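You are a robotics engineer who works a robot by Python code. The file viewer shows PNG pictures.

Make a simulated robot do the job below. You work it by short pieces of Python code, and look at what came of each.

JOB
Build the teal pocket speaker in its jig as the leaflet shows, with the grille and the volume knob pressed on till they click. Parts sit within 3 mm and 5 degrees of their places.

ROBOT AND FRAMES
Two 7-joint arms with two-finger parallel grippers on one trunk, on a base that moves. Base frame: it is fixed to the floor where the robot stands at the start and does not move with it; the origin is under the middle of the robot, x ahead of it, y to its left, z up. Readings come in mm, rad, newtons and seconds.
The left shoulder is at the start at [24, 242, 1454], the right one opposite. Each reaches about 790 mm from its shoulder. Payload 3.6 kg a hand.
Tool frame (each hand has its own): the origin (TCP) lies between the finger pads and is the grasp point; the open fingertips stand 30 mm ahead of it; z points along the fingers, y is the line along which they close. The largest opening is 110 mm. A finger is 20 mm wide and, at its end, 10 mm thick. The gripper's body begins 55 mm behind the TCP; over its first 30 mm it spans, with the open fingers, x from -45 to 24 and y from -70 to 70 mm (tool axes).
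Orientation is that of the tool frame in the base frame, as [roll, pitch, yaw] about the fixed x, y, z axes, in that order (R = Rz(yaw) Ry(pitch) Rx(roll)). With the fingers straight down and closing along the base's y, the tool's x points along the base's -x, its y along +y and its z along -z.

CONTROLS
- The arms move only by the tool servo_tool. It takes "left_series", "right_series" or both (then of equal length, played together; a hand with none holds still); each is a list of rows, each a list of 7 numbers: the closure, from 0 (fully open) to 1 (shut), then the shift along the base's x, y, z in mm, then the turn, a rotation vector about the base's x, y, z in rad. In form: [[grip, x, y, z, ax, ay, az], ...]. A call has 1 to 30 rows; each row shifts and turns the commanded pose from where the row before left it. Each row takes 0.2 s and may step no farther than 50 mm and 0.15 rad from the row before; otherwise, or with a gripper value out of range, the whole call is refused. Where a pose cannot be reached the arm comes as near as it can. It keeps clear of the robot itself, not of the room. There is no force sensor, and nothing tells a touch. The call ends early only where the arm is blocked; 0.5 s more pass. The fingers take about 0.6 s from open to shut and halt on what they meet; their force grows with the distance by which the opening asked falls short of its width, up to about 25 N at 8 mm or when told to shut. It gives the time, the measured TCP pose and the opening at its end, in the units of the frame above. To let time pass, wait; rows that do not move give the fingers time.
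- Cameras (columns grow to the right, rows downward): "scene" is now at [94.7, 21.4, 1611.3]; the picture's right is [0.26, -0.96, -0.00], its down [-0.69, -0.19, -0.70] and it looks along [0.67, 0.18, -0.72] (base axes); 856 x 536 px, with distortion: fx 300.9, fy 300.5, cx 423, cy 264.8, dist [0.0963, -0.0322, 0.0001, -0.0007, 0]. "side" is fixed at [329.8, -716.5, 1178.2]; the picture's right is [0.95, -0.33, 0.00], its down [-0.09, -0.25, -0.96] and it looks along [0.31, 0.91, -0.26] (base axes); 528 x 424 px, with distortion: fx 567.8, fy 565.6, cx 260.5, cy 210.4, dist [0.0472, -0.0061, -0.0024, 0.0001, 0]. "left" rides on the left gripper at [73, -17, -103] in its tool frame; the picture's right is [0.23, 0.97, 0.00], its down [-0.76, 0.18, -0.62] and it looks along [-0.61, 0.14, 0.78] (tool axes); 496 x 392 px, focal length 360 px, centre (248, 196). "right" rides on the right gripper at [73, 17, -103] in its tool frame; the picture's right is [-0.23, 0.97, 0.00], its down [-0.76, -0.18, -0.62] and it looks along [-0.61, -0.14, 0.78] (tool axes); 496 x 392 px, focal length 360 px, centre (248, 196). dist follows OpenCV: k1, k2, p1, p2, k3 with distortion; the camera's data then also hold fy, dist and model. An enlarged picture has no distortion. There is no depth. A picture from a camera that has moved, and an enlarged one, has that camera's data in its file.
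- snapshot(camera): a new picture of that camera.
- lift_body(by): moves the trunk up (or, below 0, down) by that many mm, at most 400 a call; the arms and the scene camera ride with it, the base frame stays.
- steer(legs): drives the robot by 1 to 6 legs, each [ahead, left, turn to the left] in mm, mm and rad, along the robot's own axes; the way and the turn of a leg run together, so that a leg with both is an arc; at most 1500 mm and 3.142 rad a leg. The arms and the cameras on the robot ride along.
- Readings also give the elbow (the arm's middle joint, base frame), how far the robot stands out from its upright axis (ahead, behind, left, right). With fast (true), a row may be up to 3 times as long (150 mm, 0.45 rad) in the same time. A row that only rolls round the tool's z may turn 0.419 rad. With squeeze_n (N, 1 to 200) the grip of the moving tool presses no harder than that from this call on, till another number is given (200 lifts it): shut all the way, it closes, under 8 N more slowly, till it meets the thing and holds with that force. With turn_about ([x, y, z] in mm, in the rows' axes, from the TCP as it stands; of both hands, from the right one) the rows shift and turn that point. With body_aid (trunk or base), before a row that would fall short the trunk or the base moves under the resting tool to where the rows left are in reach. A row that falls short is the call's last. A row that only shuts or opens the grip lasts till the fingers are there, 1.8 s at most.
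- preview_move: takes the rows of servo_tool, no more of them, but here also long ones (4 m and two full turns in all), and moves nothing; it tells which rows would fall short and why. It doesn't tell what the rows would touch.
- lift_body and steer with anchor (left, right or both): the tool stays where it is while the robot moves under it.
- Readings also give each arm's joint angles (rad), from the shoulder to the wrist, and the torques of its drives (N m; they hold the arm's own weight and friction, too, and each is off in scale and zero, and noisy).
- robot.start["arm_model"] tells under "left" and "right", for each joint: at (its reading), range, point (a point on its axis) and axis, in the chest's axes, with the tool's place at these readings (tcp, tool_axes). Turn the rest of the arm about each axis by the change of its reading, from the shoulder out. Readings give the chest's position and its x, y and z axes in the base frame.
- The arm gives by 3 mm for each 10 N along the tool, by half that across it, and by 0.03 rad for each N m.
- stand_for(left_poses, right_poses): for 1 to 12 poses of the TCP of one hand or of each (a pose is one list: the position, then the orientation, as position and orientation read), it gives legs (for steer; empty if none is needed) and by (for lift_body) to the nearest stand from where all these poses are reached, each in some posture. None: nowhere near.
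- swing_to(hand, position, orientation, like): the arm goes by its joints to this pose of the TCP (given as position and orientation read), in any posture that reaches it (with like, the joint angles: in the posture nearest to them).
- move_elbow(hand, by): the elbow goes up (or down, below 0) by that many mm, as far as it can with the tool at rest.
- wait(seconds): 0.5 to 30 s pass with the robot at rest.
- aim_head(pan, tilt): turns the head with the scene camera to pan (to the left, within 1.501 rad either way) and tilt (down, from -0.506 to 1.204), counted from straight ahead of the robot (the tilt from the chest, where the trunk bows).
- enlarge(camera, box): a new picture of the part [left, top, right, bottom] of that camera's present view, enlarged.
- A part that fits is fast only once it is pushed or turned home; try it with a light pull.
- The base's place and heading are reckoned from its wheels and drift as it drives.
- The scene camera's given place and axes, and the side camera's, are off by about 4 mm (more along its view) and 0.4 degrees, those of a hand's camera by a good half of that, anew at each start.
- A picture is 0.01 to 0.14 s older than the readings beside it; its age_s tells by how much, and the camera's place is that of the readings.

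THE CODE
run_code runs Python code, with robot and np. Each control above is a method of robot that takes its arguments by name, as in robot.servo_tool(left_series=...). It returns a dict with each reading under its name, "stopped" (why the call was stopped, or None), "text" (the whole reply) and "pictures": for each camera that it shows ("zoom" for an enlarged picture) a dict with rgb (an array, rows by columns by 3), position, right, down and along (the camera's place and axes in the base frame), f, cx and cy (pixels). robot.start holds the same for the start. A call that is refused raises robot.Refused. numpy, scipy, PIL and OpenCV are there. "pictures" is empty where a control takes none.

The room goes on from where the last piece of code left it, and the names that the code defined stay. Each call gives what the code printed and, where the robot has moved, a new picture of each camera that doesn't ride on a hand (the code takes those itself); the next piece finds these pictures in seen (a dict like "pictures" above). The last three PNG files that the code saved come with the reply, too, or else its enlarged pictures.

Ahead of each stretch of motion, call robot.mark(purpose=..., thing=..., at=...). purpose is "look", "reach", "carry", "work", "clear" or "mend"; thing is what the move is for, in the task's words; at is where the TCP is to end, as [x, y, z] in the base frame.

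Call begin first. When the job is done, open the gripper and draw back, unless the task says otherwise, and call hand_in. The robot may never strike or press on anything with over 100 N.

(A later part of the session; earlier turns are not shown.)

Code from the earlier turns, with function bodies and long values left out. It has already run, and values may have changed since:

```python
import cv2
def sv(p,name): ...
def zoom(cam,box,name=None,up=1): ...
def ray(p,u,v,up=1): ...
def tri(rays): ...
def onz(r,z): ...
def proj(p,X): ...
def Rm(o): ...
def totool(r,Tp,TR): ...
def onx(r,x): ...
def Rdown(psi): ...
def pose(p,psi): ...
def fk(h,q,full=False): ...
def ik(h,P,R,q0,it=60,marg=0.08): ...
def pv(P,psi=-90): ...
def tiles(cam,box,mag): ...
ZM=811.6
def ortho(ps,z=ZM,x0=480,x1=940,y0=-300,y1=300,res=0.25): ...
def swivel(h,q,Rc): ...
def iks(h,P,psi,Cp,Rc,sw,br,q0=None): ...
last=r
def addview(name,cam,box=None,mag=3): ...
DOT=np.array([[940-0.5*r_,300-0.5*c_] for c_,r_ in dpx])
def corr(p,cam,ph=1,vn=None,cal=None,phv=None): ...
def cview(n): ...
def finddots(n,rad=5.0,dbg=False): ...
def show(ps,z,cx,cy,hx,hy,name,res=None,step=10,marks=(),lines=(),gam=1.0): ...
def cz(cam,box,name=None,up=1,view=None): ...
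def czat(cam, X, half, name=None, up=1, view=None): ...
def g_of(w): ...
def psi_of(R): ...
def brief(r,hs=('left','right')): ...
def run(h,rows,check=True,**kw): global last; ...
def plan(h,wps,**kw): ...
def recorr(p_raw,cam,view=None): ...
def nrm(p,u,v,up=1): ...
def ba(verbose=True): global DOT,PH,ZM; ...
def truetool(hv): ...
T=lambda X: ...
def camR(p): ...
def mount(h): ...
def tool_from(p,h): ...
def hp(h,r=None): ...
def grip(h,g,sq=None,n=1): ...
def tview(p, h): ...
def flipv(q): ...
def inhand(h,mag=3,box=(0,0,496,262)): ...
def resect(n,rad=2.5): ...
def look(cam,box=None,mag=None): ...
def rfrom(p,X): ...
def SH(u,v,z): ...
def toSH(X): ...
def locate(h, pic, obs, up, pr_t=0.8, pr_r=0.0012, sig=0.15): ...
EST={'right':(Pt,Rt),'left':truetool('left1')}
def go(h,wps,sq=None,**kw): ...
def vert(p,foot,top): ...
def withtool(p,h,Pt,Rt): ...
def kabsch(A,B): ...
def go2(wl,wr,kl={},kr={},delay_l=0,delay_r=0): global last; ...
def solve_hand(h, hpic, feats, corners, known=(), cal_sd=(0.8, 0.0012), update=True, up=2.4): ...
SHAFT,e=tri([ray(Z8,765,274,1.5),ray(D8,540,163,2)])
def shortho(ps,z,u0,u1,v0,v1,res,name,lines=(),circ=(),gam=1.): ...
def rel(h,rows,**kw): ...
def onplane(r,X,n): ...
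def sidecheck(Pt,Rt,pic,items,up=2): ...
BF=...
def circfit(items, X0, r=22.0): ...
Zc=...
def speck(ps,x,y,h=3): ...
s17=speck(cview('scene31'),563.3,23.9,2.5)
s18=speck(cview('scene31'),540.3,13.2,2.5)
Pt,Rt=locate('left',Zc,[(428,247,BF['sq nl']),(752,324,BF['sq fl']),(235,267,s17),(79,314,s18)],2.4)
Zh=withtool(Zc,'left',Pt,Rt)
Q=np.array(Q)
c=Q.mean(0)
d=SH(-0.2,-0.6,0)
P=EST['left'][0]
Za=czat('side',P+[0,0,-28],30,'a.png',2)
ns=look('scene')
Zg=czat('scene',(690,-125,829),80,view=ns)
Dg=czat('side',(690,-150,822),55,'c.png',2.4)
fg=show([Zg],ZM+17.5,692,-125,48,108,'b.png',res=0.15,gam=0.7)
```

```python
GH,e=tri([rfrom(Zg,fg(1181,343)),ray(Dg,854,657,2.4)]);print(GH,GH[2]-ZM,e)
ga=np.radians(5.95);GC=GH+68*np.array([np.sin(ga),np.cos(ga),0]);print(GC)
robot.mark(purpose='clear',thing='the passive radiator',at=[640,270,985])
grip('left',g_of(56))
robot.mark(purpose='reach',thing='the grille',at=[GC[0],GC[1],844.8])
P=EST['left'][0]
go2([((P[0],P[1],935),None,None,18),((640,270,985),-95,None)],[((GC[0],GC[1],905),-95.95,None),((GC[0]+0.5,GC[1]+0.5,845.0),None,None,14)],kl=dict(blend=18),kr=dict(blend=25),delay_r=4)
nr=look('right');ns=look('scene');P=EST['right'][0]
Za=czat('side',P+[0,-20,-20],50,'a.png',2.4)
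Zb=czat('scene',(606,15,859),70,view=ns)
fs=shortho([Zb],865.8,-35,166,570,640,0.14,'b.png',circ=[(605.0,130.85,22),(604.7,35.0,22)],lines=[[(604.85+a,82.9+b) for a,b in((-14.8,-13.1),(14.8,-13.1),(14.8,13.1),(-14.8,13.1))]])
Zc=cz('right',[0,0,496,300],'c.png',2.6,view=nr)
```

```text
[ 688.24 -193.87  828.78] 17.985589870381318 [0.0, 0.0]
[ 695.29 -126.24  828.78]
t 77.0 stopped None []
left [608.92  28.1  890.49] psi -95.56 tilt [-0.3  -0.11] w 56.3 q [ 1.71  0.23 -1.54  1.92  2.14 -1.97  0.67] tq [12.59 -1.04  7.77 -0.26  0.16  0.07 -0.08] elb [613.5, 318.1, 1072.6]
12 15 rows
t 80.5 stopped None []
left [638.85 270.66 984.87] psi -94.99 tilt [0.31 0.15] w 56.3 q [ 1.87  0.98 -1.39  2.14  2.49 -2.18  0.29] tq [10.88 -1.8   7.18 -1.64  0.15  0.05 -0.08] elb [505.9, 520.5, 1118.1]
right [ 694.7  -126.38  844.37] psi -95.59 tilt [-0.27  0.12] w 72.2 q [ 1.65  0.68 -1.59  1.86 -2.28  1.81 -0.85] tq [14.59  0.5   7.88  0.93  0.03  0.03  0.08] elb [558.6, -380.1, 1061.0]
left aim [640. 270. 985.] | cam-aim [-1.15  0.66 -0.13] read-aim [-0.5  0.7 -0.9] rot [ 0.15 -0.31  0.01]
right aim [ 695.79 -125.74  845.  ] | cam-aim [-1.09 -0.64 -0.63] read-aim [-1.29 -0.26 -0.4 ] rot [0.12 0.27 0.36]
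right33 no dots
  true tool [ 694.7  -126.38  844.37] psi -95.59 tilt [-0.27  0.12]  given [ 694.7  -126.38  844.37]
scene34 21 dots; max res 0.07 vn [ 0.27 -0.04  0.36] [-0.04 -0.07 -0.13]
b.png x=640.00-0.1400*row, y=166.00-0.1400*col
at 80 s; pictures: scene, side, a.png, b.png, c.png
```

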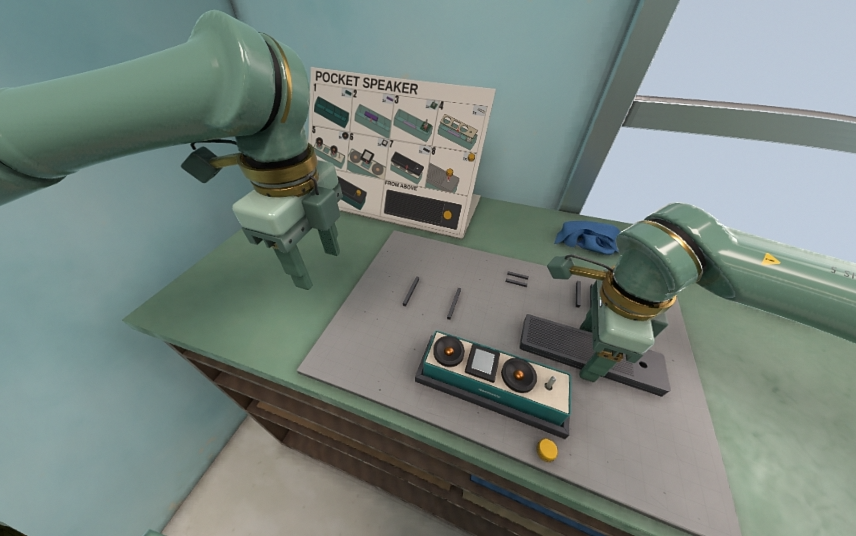

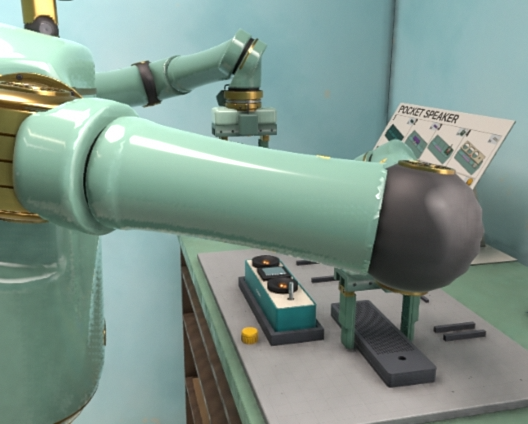

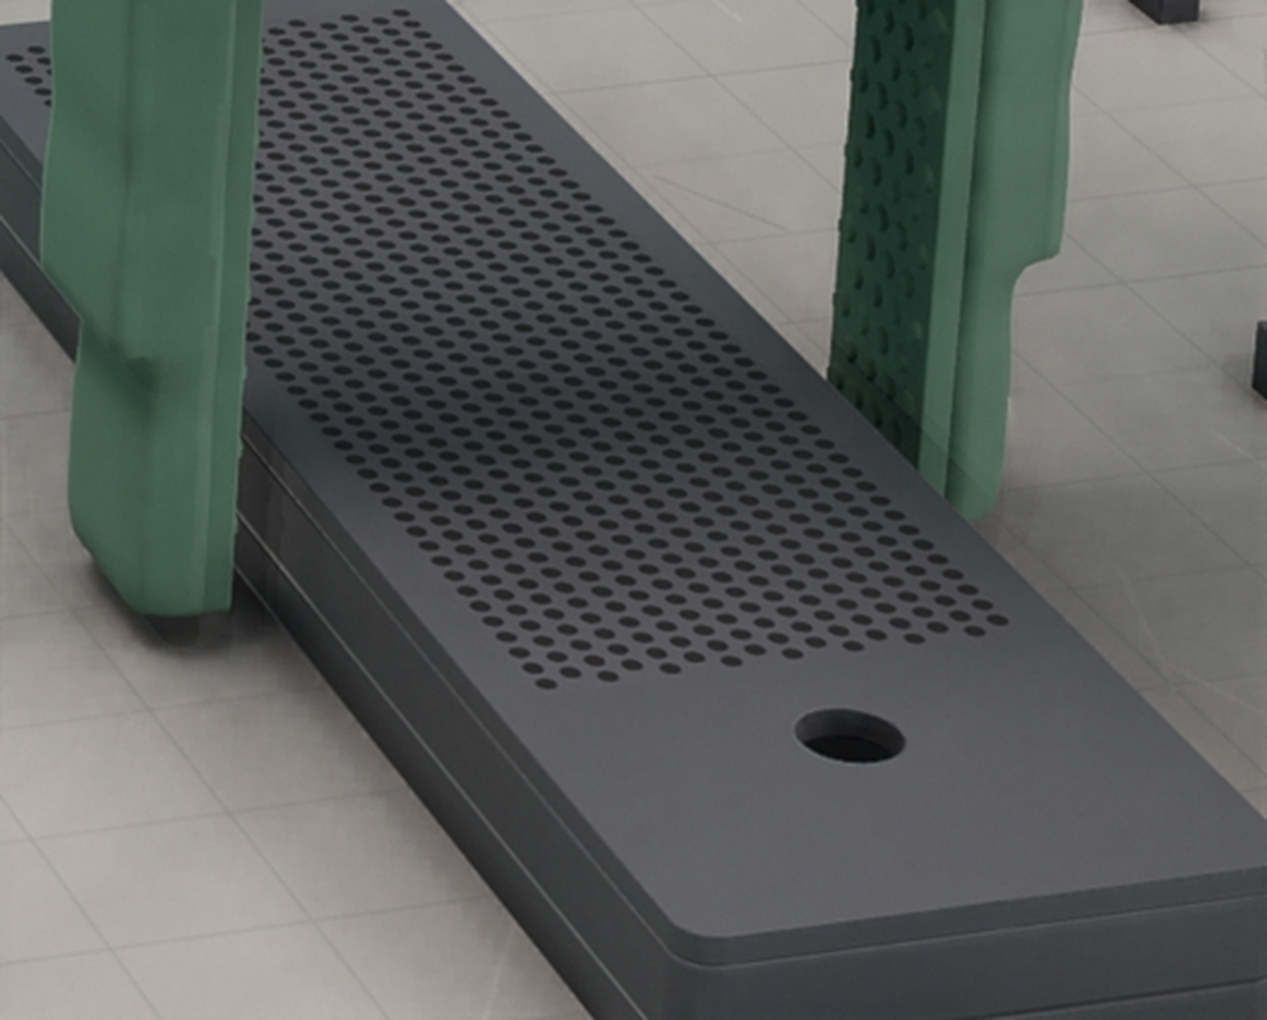

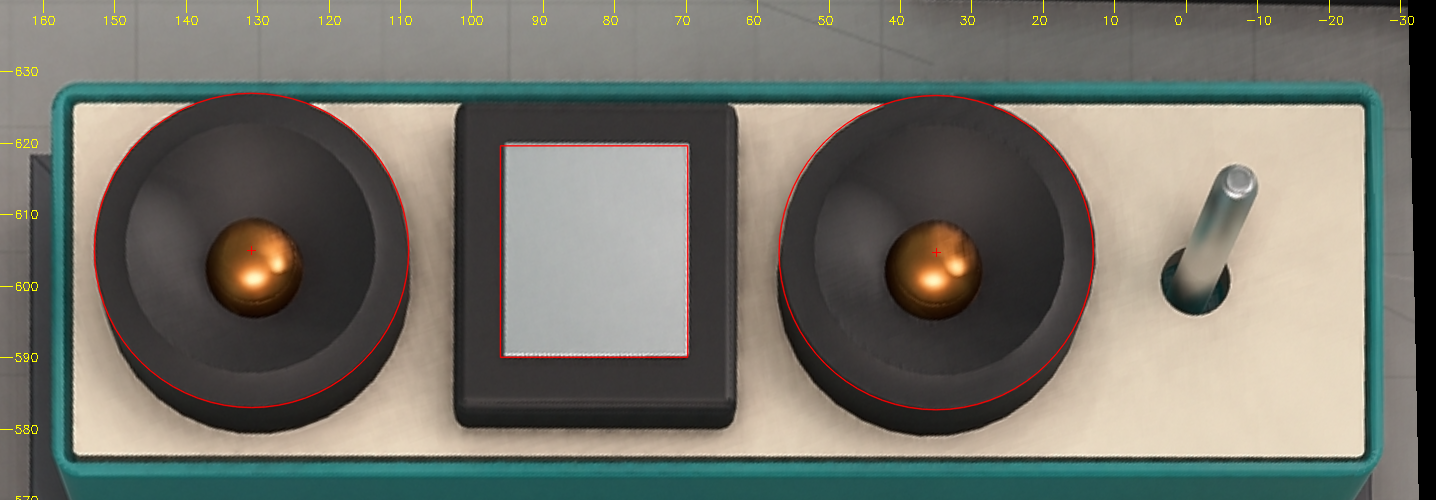

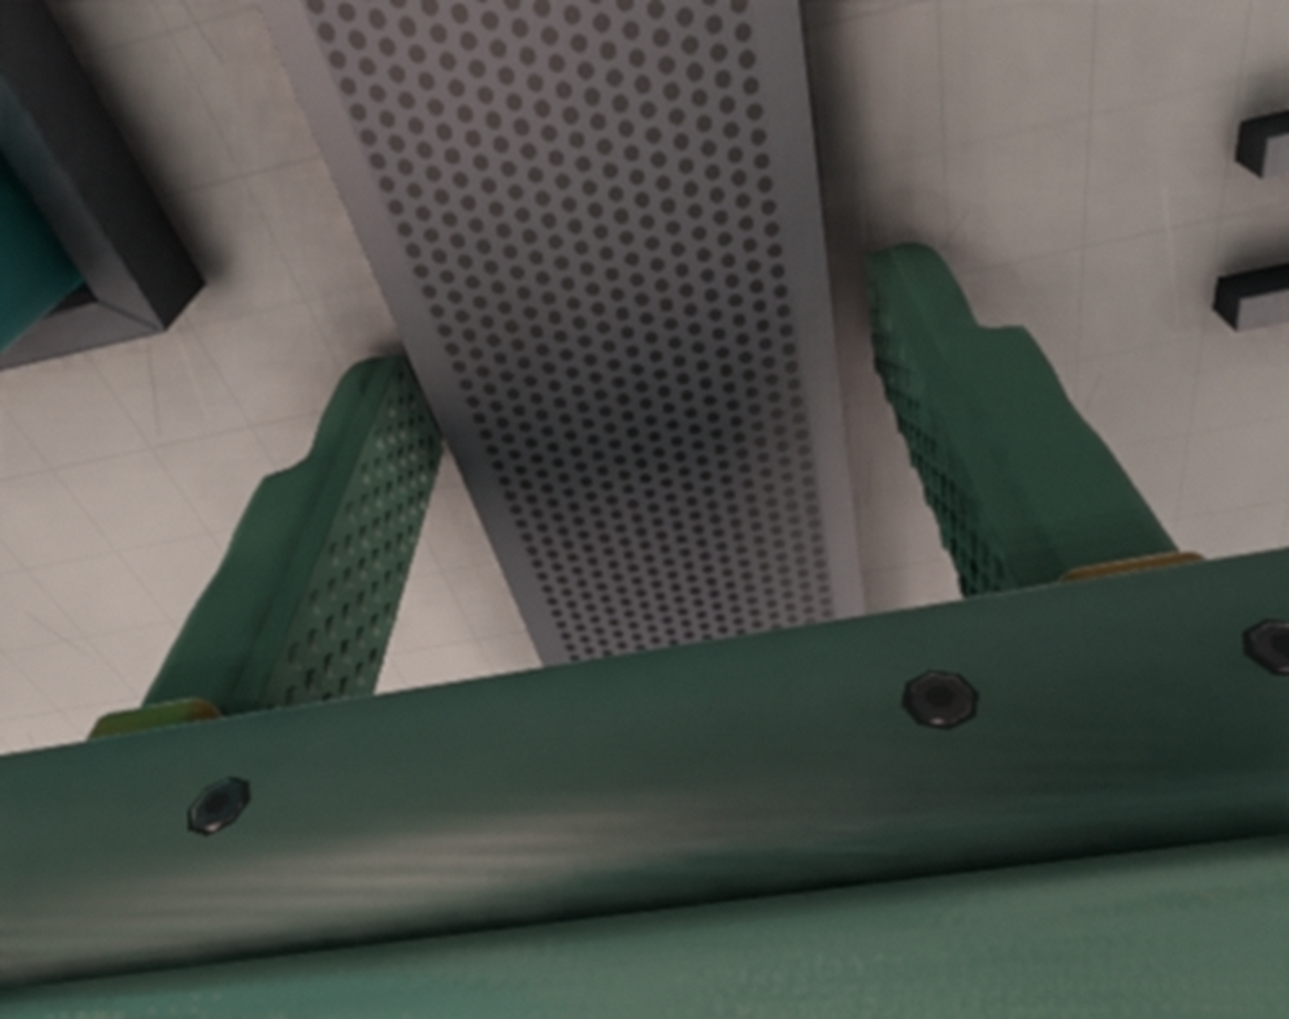

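```python
EST['right']=(np.array([694.7,-126.2,844.5]),Rdown(-95.65))
r=grip('right',1.0,200)
if 55<r['right_gripper_width']<62:
    robot.mark(purpose='carry',thing='the grille',at=list(SH(65.45,604.65,886.7)))
    P=EST['right'][0]
    go('right',[((P[0],P[1],932),None,None,22),(SH(65.45,604.65,932),-95.0,None,30),(SH(65.45,604.65,905),None,None,8)],blend=12)
    ns=look('scene');P=EST['right'][0]
    Za=czat('side',(604,-5,868),55,'a.png',2.4)
    Zb=czat('scene',(604,5,872),78,'b.png',1.7,view=ns)
```

```text
t 81.4 stopped None []
right [ 696.05 -125.89  844.28] psi -95.65 tilt [-0.04  0.27] w 59.3 q [ 1.66  0.68 -1.58  1.87 -2.28  1.81 -0.85] tq [15.21 -0.07  7.73  0.69  0.17  0.16  0.05] elb [559.5, -381.5, 1060.8]
15 rows
t 84.8 stopped None []
right [608.27  12.22 904.67] psi -95.30 tilt [0.02 0.02] w 59.3 q [ 1.73  0.32 -1.51  1.99 -2.28  2.   -0.47] tq [14.11 -0.48  7.69  0.27  0.16  0.09  0.08] elb [606.4, -276.8, 1080.7]
 aim [608.05  12.5  905.  ] SH [ 65.45 604.65 905.  ] | cam-aim [ 0.22 -0.29 -0.33] read-aim [-0.55  2.3   1.  ] rot [ 0.02 -0.02 -0.3 ]
scene35 18 dots; max res 0.07 vn [0.32 0.01 0.14] [ 0.17 -0.06 -0.12]
at 85 s; pictures: scene, side, a.png, b.png
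```

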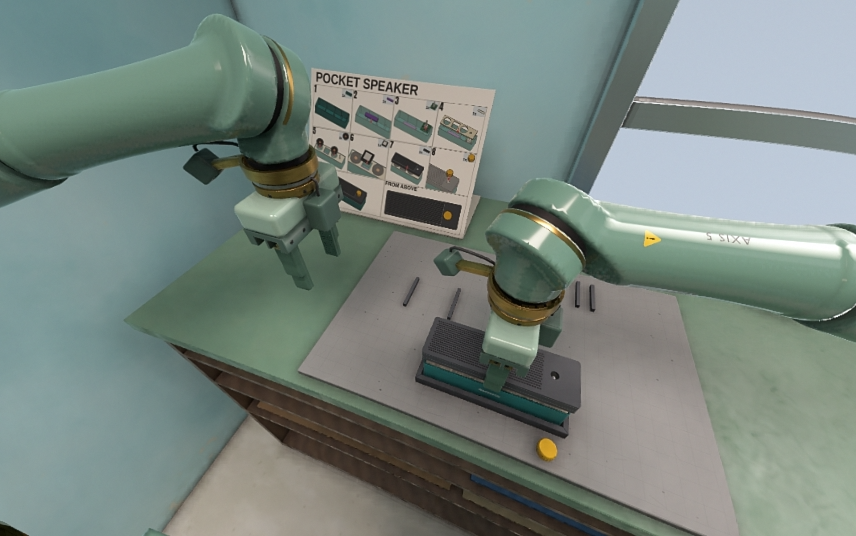

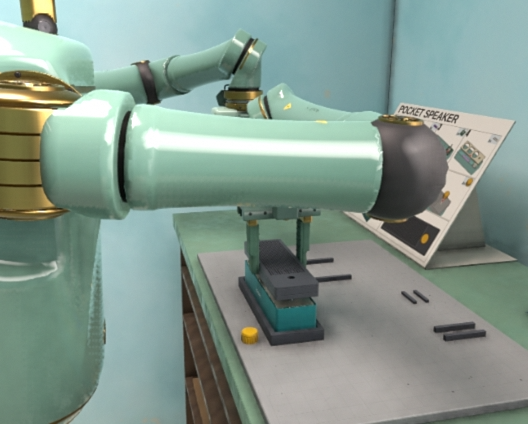

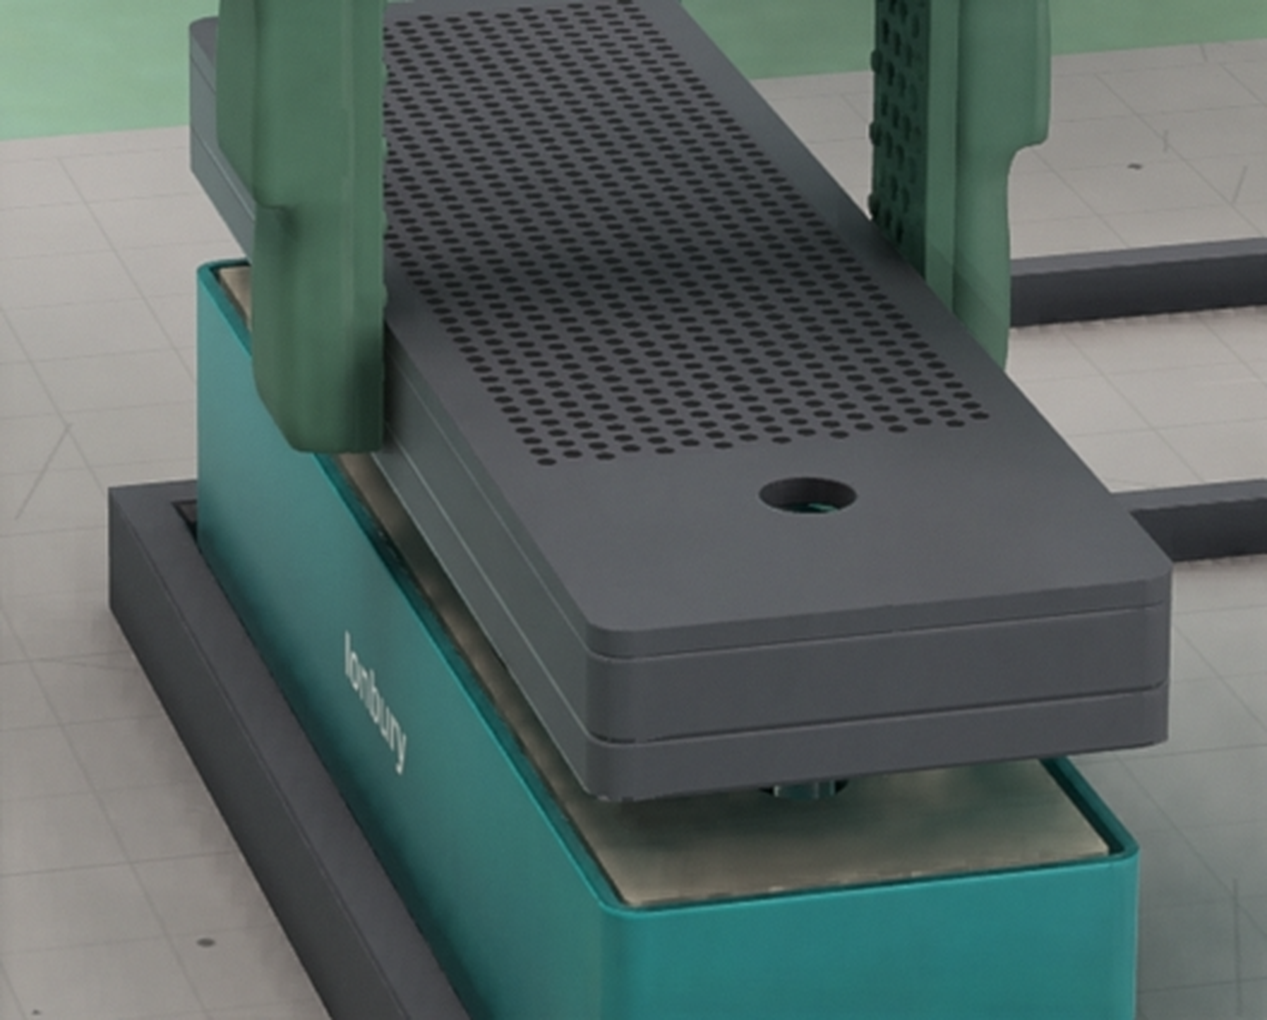

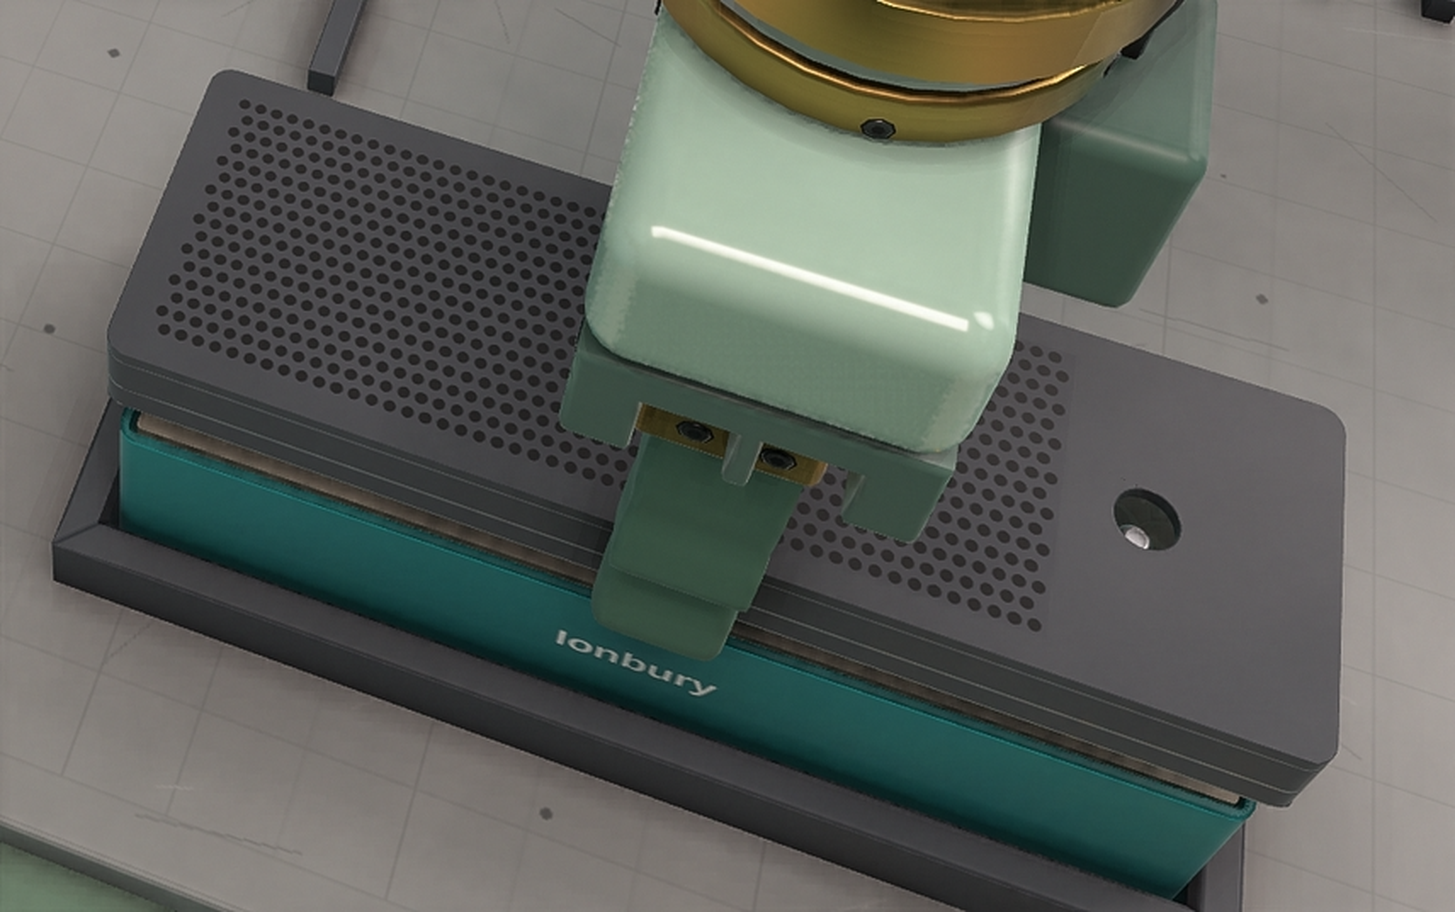

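```python
for a,b in (((808,495),(1147,520)),((546,461),(1034,625)),((979,415),(1055,357)),((623,2),(244,104))):
    X,e=tri([ray(Za,*a,2.4),ray(Zb,*b,1.7)]);print(toSH(X),e)
def outline(uc,vc,sl=0.0023): return [(vc+b+sl*a,uc+a-sl*b) for a,b in((-97,-30),(97,-30),(97,30),(-97,30))]
fs=shortho([Zb],889.4,-38,169,566,643,0.14,'b.png',lines=[outline(65.45,604.65)],circ=[(604.5,-2.55,5)],gam=0.6)
```

```text
[ -2.79 604.95 889.54] [0.0, 0.0]
[ 12.36 581.67 889.6 ] [0.1, 0.1]
[ 13.33 628.51 889.87] [0.1, 0.1]
[154.48 629.85 889.56] [0.1, 0.1]
b.png x=643.00-0.1400*row, y=169.00-0.1400*col
at 85 s; pictures: b.png
```

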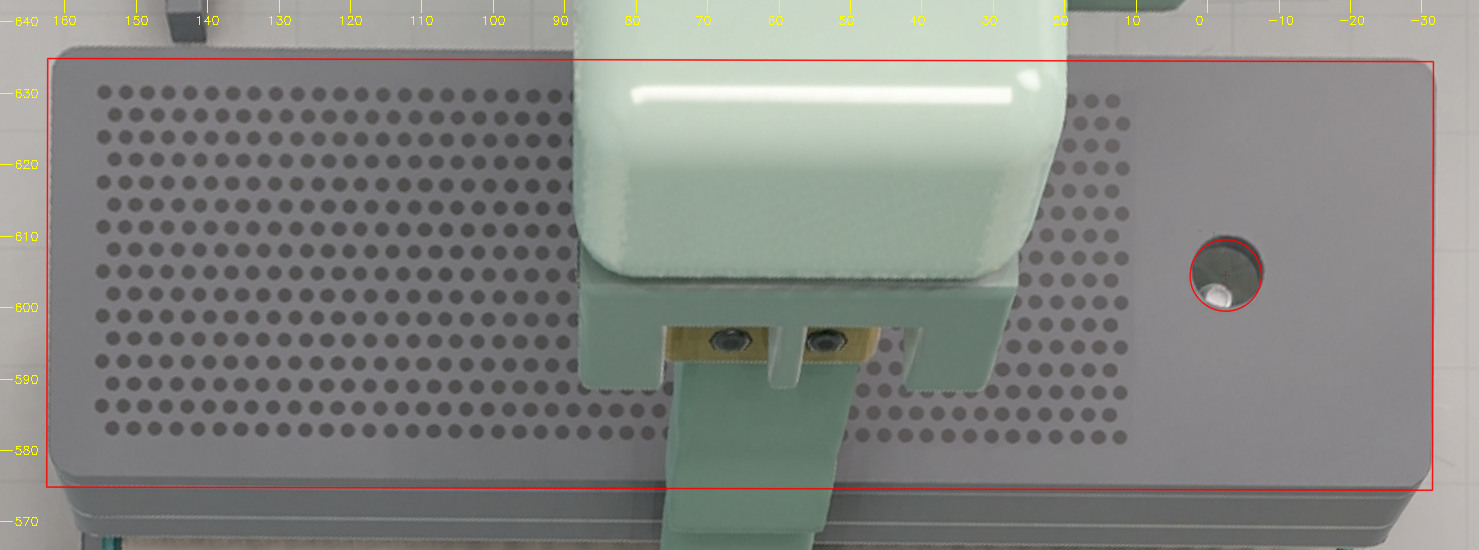

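```python
d=SH(0.4,-0.9,0)
rel('right',[[1,*(d+[0,0,-1.5]),0,0,np.radians(0.4)],[1,0,0,-3.2,0,0,0],[1,0,0,-3.6,0,0,0],[1,0,0,-2.2,0,0,0]])
ns=look('scene')
Za=czat('side',(604,-5,862),55,'a.png',2.4)
Zb=czat('scene',(604,5,868),78,'c.png',1.7,view=ns)
fs=shortho([Zb],879.4,-38,169,566,643,0.14,'b.png',lines=[outline(65.5,604.6)],circ=[(604.45,-2.5,5)],gam=0.6)
```

```text
t 85.9 stopped None []
right [609.73  12.21 895.36] psi -94.75 tilt [0.   0.03] w 59.3 q [ 1.71  0.32 -1.53  1.99 -2.3   1.98 -0.47] tq [14.05 -0.61  7.88  0.44  0.1   0.11  0.1 ] elb [606.1, -275.0, 1074.2]
 aim [607.19  12.98 894.5 ] SH [ 65.85 603.75 894.5 ] | cam-aim [ 2.54 -0.77  0.86] read-aim [ 0.31 -0.08  1.3 ] rot [ 0.03 -0.   -0.15]
scene36 18 dots; max res 0.06 vn [ 0.11 -0.02  0.12] [ 0.07 -0.02 -0.24]
b.png x=643.00-0.1400*row, y=169.00-0.1400*col
at 86 s; pictures: scene, side, a.png, c.png, b.png
```

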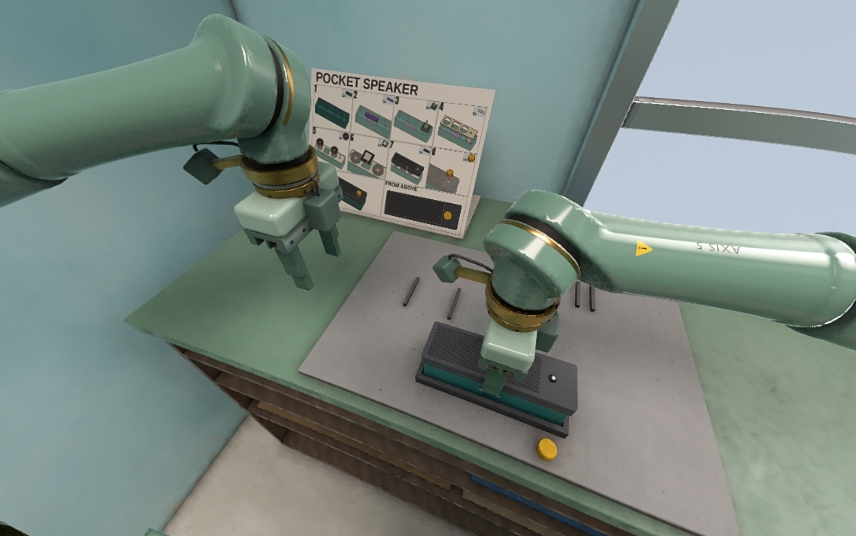

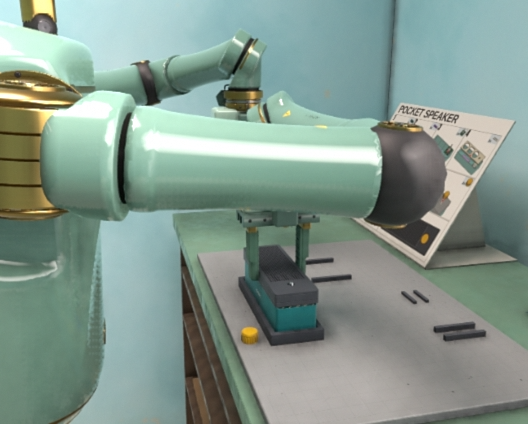

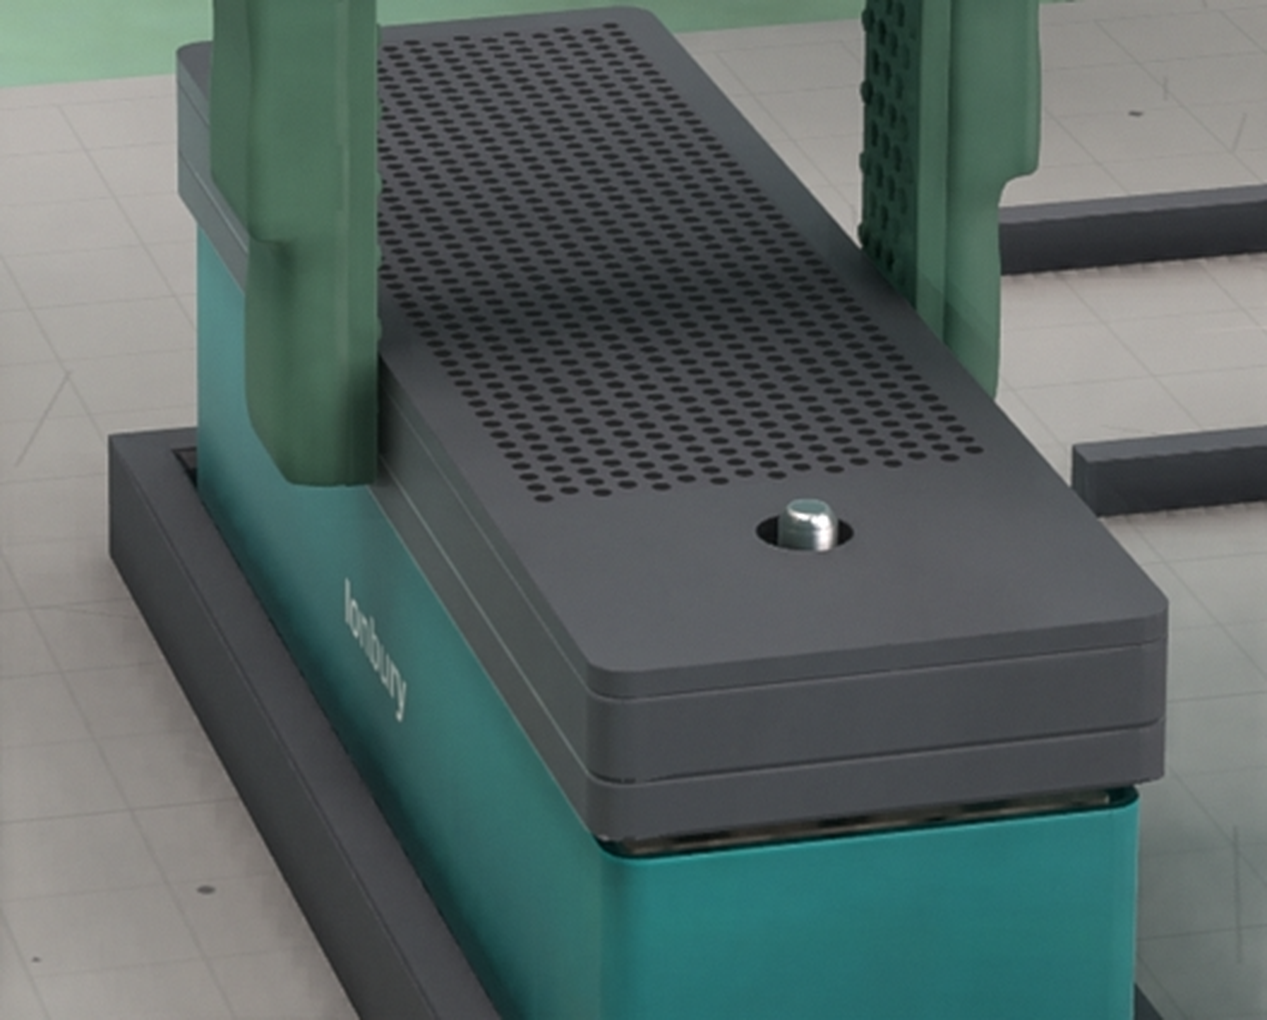

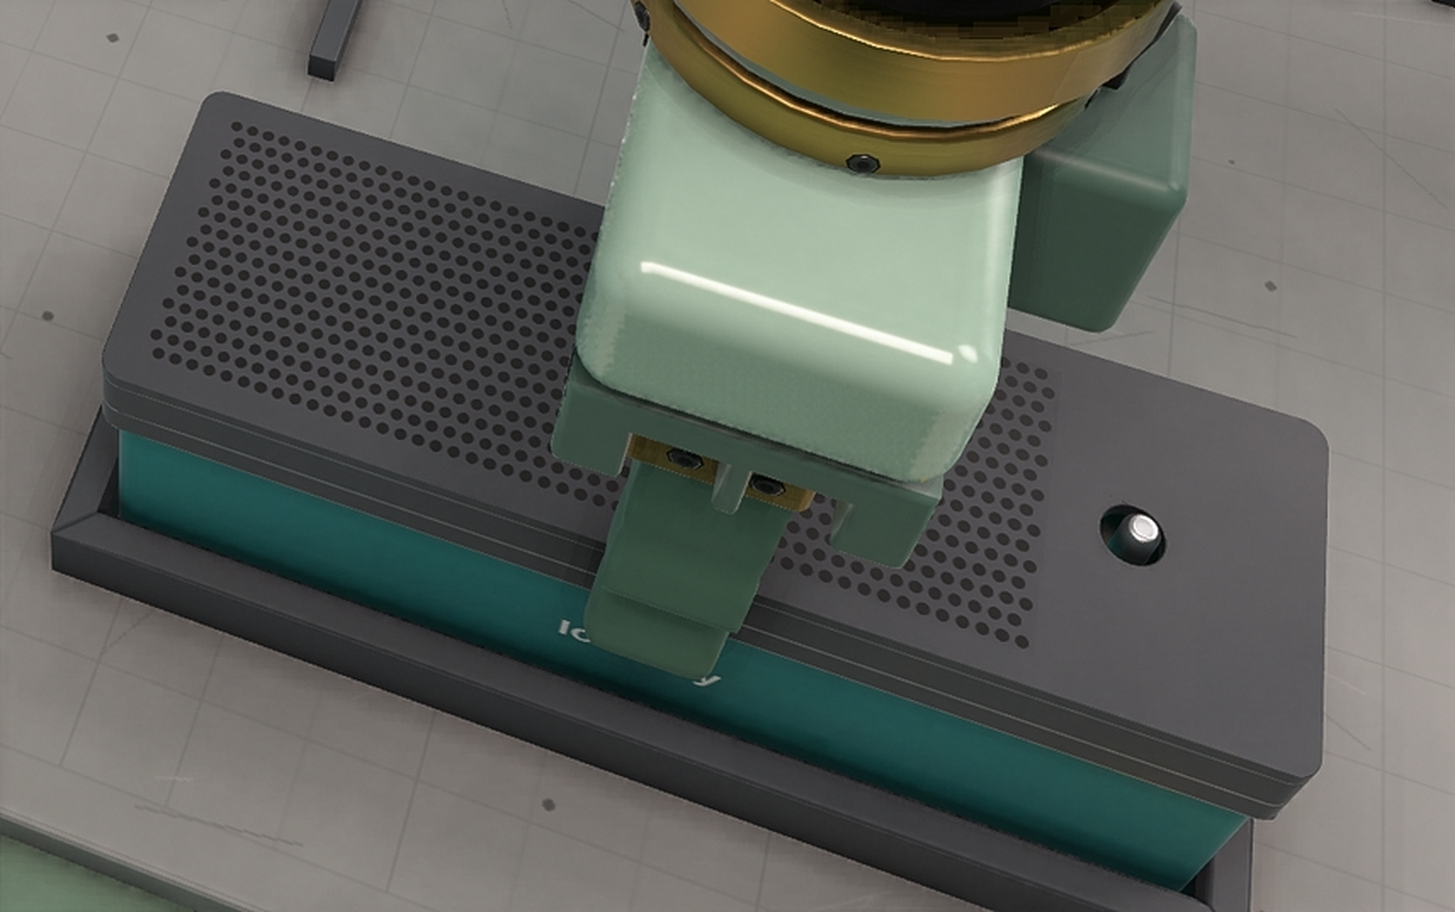

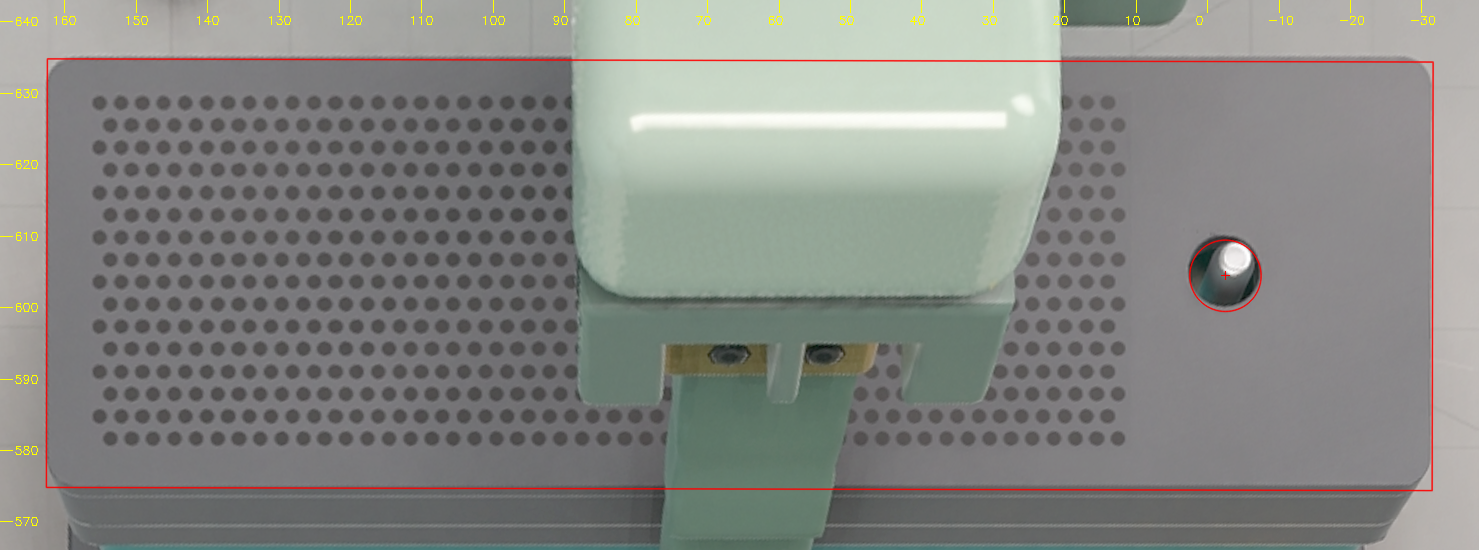

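```python
GP=[((804,532),(1133,535)),((543,497),(1022,643)),((973,450),(1041,372)),((611,25),(236,126))]
for a,b in GP:
    X,e=tri([ray(Za,*a,2.4),ray(Zb,*b,1.7)]);print(toSH(X),e)
d=SH(0,-0.3,0)
rel('right',[[1,*(d+[0,0,-1.2]),0,0,np.radians(-0.17)],[1,0,0,-2,0,0,0],[1,0,0,-2,0,0,0],[1,0,0,-1.6,0,0,0]])
ns=look('scene')
Za=czat('side',(604,-5,862),55,'a.png',2.4)
Zb=czat('scene',(604,5,868),78,'c.png',1.7,view=ns)
```

```text
[ -2.31 604.92 879.68] [0.1, 0.1]
[ 12.56 581.38 879.78] [0.0, 0.0]
[ 14.09 628.44 879.92] [0.2, 0.2]
[155.15 628.49 879.68] [0.0, 0.0]
t 87.0 stopped None []
right [607.2   13.33 888.58] psi -94.68 tilt [-0.12  0.06] w 59.3 q [ 1.7   0.32 -1.54  1.99 -2.31  1.97 -0.46] tq [13.43  0.01  7.59  0.78  0.2   0.14  0.15] elb [602.1, -274.3, 1069.9]
 aim [606.89  13.01 887.7 ] SH [ 65.85 603.45 887.7 ] | cam-aim [0.31 0.33 0.88] read-aim [-0.29  0.09 -0.4 ] rot [0.06 0.12 0.09]
scene37 17 dots; max res 0.05 vn [0.23 0.04 0.09] [ 0.13 -0.05 -0.17]
at 87 s; pictures: scene, side, a.png, c.png
```

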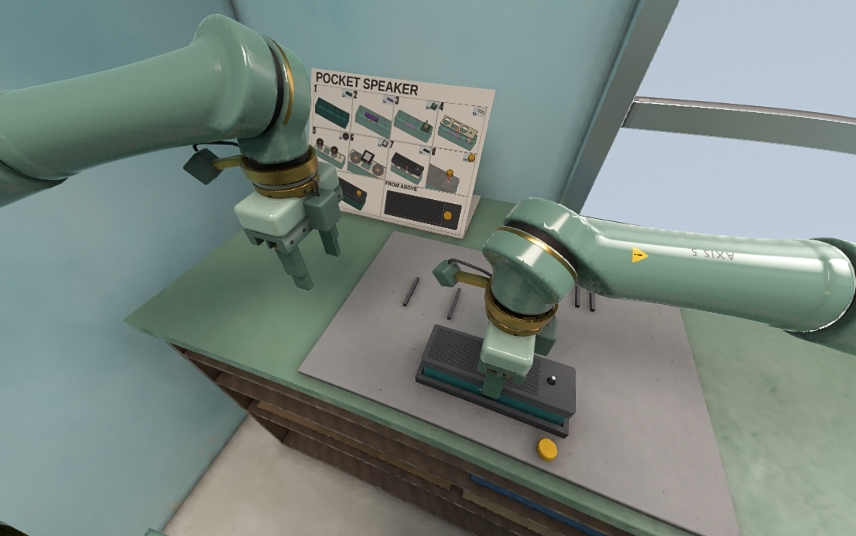

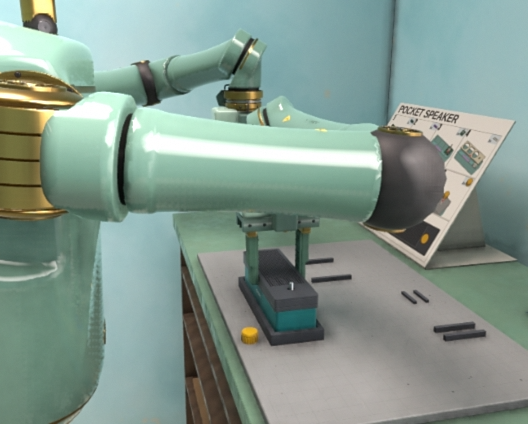

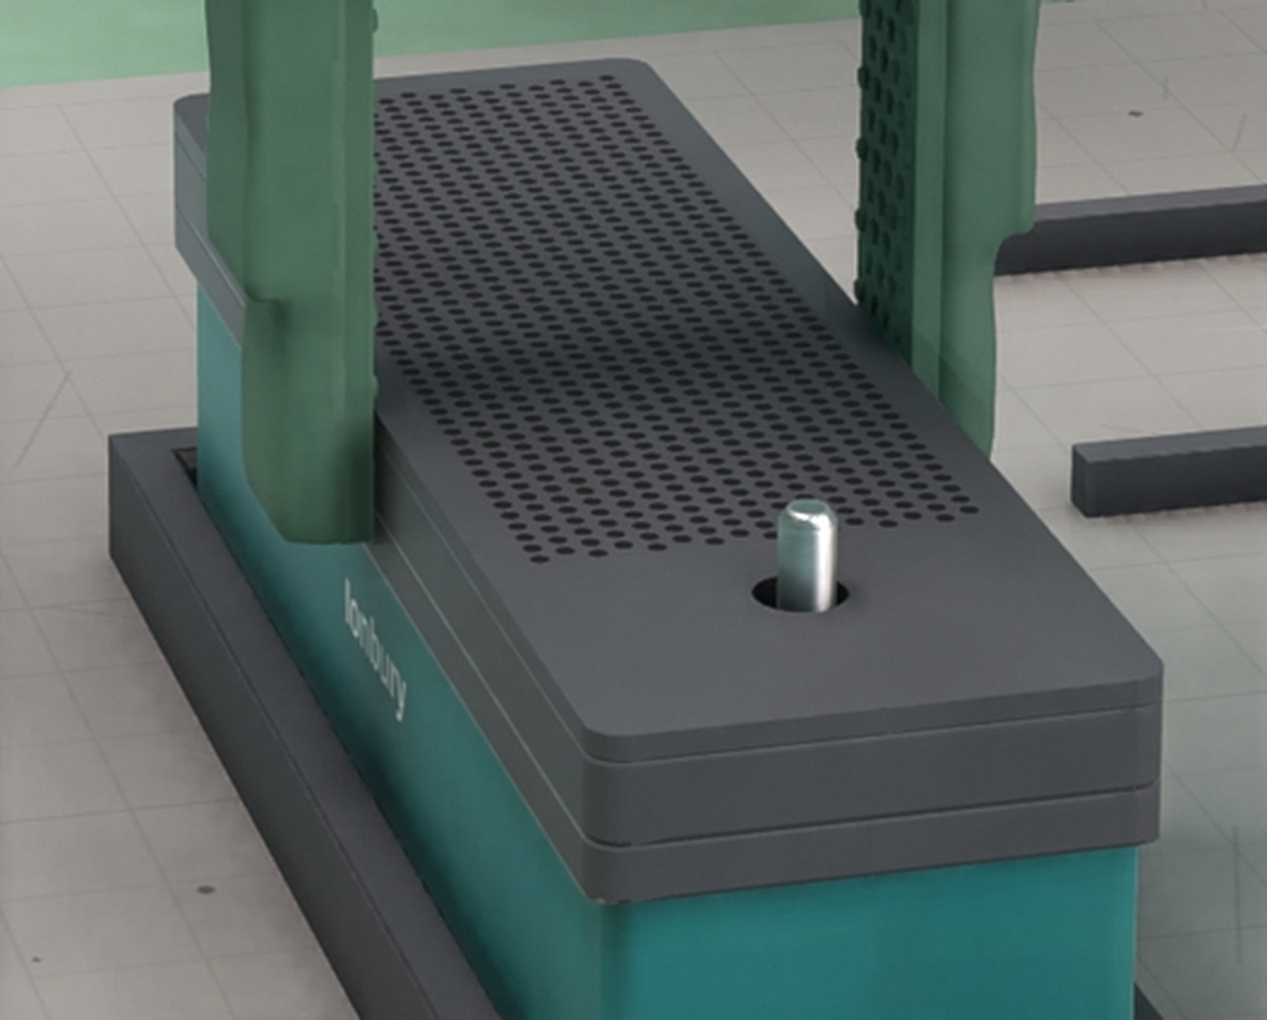

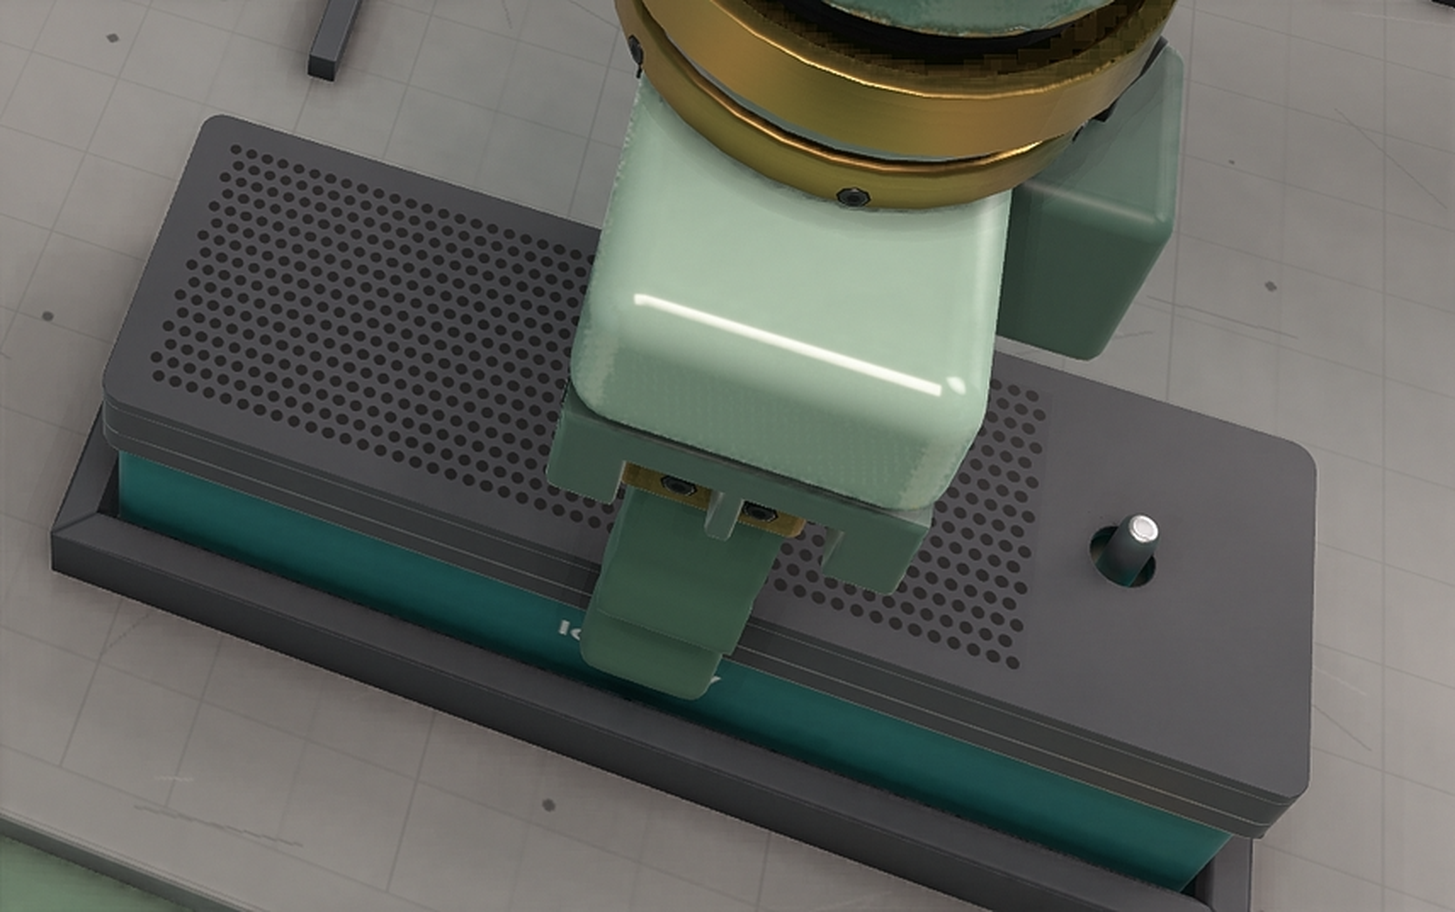

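```python
def force(h,r,r0):
    q=np.array(r[h+'_joint angles']);p,_,ax,ps=fk(h,q,True);Rc=np.array(r['chest axes']).T
    J=(np.cross(ax,p-ps)/1000)@Rc.T;dt=np.array(r[h+'_joint torques'])-np.array(r0[h+'_joint torques'])
    sg=np.array([.5,.5,.4,.5,.12,.12,.1]);A=J/sg[:,None]
    return -np.linalg.solve(A.T@A+np.diag([.01,.01,.0005]),A.T@(dt/sg))
class Track:
    def __init__(s,X,half,pts):
        p=corr(robot.snapshot(camera='side')['pictures']['side'],'side');u,v=proj(p,np.array(X,float))[0]
        h=half*p['f']/((np.array(X)-p['position'])@p['along']);w=h*528/424;s.box=[int(u-w),int(v-h),int(u+w),int(v+h)]
        s.p=cz('side',s.box);s.g=cv2.resize(s.p['rgb'].mean(2).astype(np.float32),None,fx=3,fy=3,interpolation=cv2.INTER_CUBIC);s.pts=pts
    def __call__(s,name=None):
        p=cz('side',s.box,name,2.4);g=cv2.resize(p['rgb'].mean(2).astype(np.float32),None,fx=3,fy=3,interpolation=cv2.INTER_CUBIC);out={}
        for k,(X,hw_,hh) in s.pts.items():
            X=np.array(X);uv=proj(s.p,X)[0];u,v=(uv*3+1).astype(int);k_=(proj(s.p,X+[0,0,1])[0]-uv)*3;sc_=np.linalg.norm(k_)
            a,b=int(hw_*sc_),int(hh*sc_);m=int(9*sc_);mu=int(1.5*sc_)
            T_=s.g[v-b:v+b,u-a:u+a];v0=max(0,v-b-m);u0=max(0,u-a-mu);R_=cv2.matchTemplate(g[v0:v+b+m,u0:u+a+mu],T_,cv2.TM_CCOEFF_NORMED)
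            _,mx,_,(i,j)=cv2.minMaxLoc(R_);out[k]=(round((j+v0-(v-b))/k_[1],2),round((i+u0-(u-a))/sc_,2),round(mx,2))
        print('dz, sideways, match:',out);return out
for a,b in [((800,594),(1123,555)),((539,559),(1013,663)),((969,510),(1032,396)),((607,78),(235,149))]:
    X,e=tri([ray(Za,*a,2.4),ray(Zb,*b,1.7)]);print(toSH(X),e)
TK=Track((604,-5,852),62,{'right end':(SH(-31.5,600,866),10,5),'left far':(SH(158,628,873),7,2.5),'logo':(SH(65,576.6,840),5,6),'shaft':(SHAFT+[0,0,-2],2.8,2.6)})
r0=last
robot.mark(purpose='work',thing='the grille',at=list(SH(65.5,604.6,886)))
r=rel('right',[[1,0,0,-1.5,0,0,0]]*4+[[1,0,0,-1,0,0,0],[1,0,0,0,0,0,0]])
print('force',force('right',r,r0));o=TK('a.png')
```

```text
[ -2.64 604.59 873.13] [0.2, 0.2]
[ 12.2  580.99 873.17] [0.1, 0.1]
[ 13.72 627.87 873.29] [0.0, 0.0]
[154.92 627.99 872.98] [0.0, 0.0]
t 88.3 stopped None []
right [608.05  12.9  886.58] psi -94.75 tilt [-0.22  0.25] w 59.3 q [ 1.69  0.32 -1.54  1.99 -2.31  1.96 -0.47] tq [10.55 -0.86  3.82  1.13  0.27  0.12  0.14] elb [605.3, -277.8, 1067.9]
 aim [606.89  13.01 880.7 ] SH [ 65.85 603.45 880.7 ] | cam-aim [ 1.16 -0.1   5.88] read-aim [ 0.11 -0.01  6.  ] rot [0.25 0.22 0.03]
force [ 0.87 -0.99 11.1 ]
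dz, sideways, match: {'right end': (np.float64(-2.6), np.float64(-0.38), 0.96), 'left far': (np.float64(-2.22), np.float64(0.35), 1.0), 'logo': (np.float64(-0.11), np.float64(-0.11), 0.96), 'shaft': (np.float64(-0.1), np.float64(-0.2), 0.99)}
at 88 s; pictures: scene, side, a.png
```

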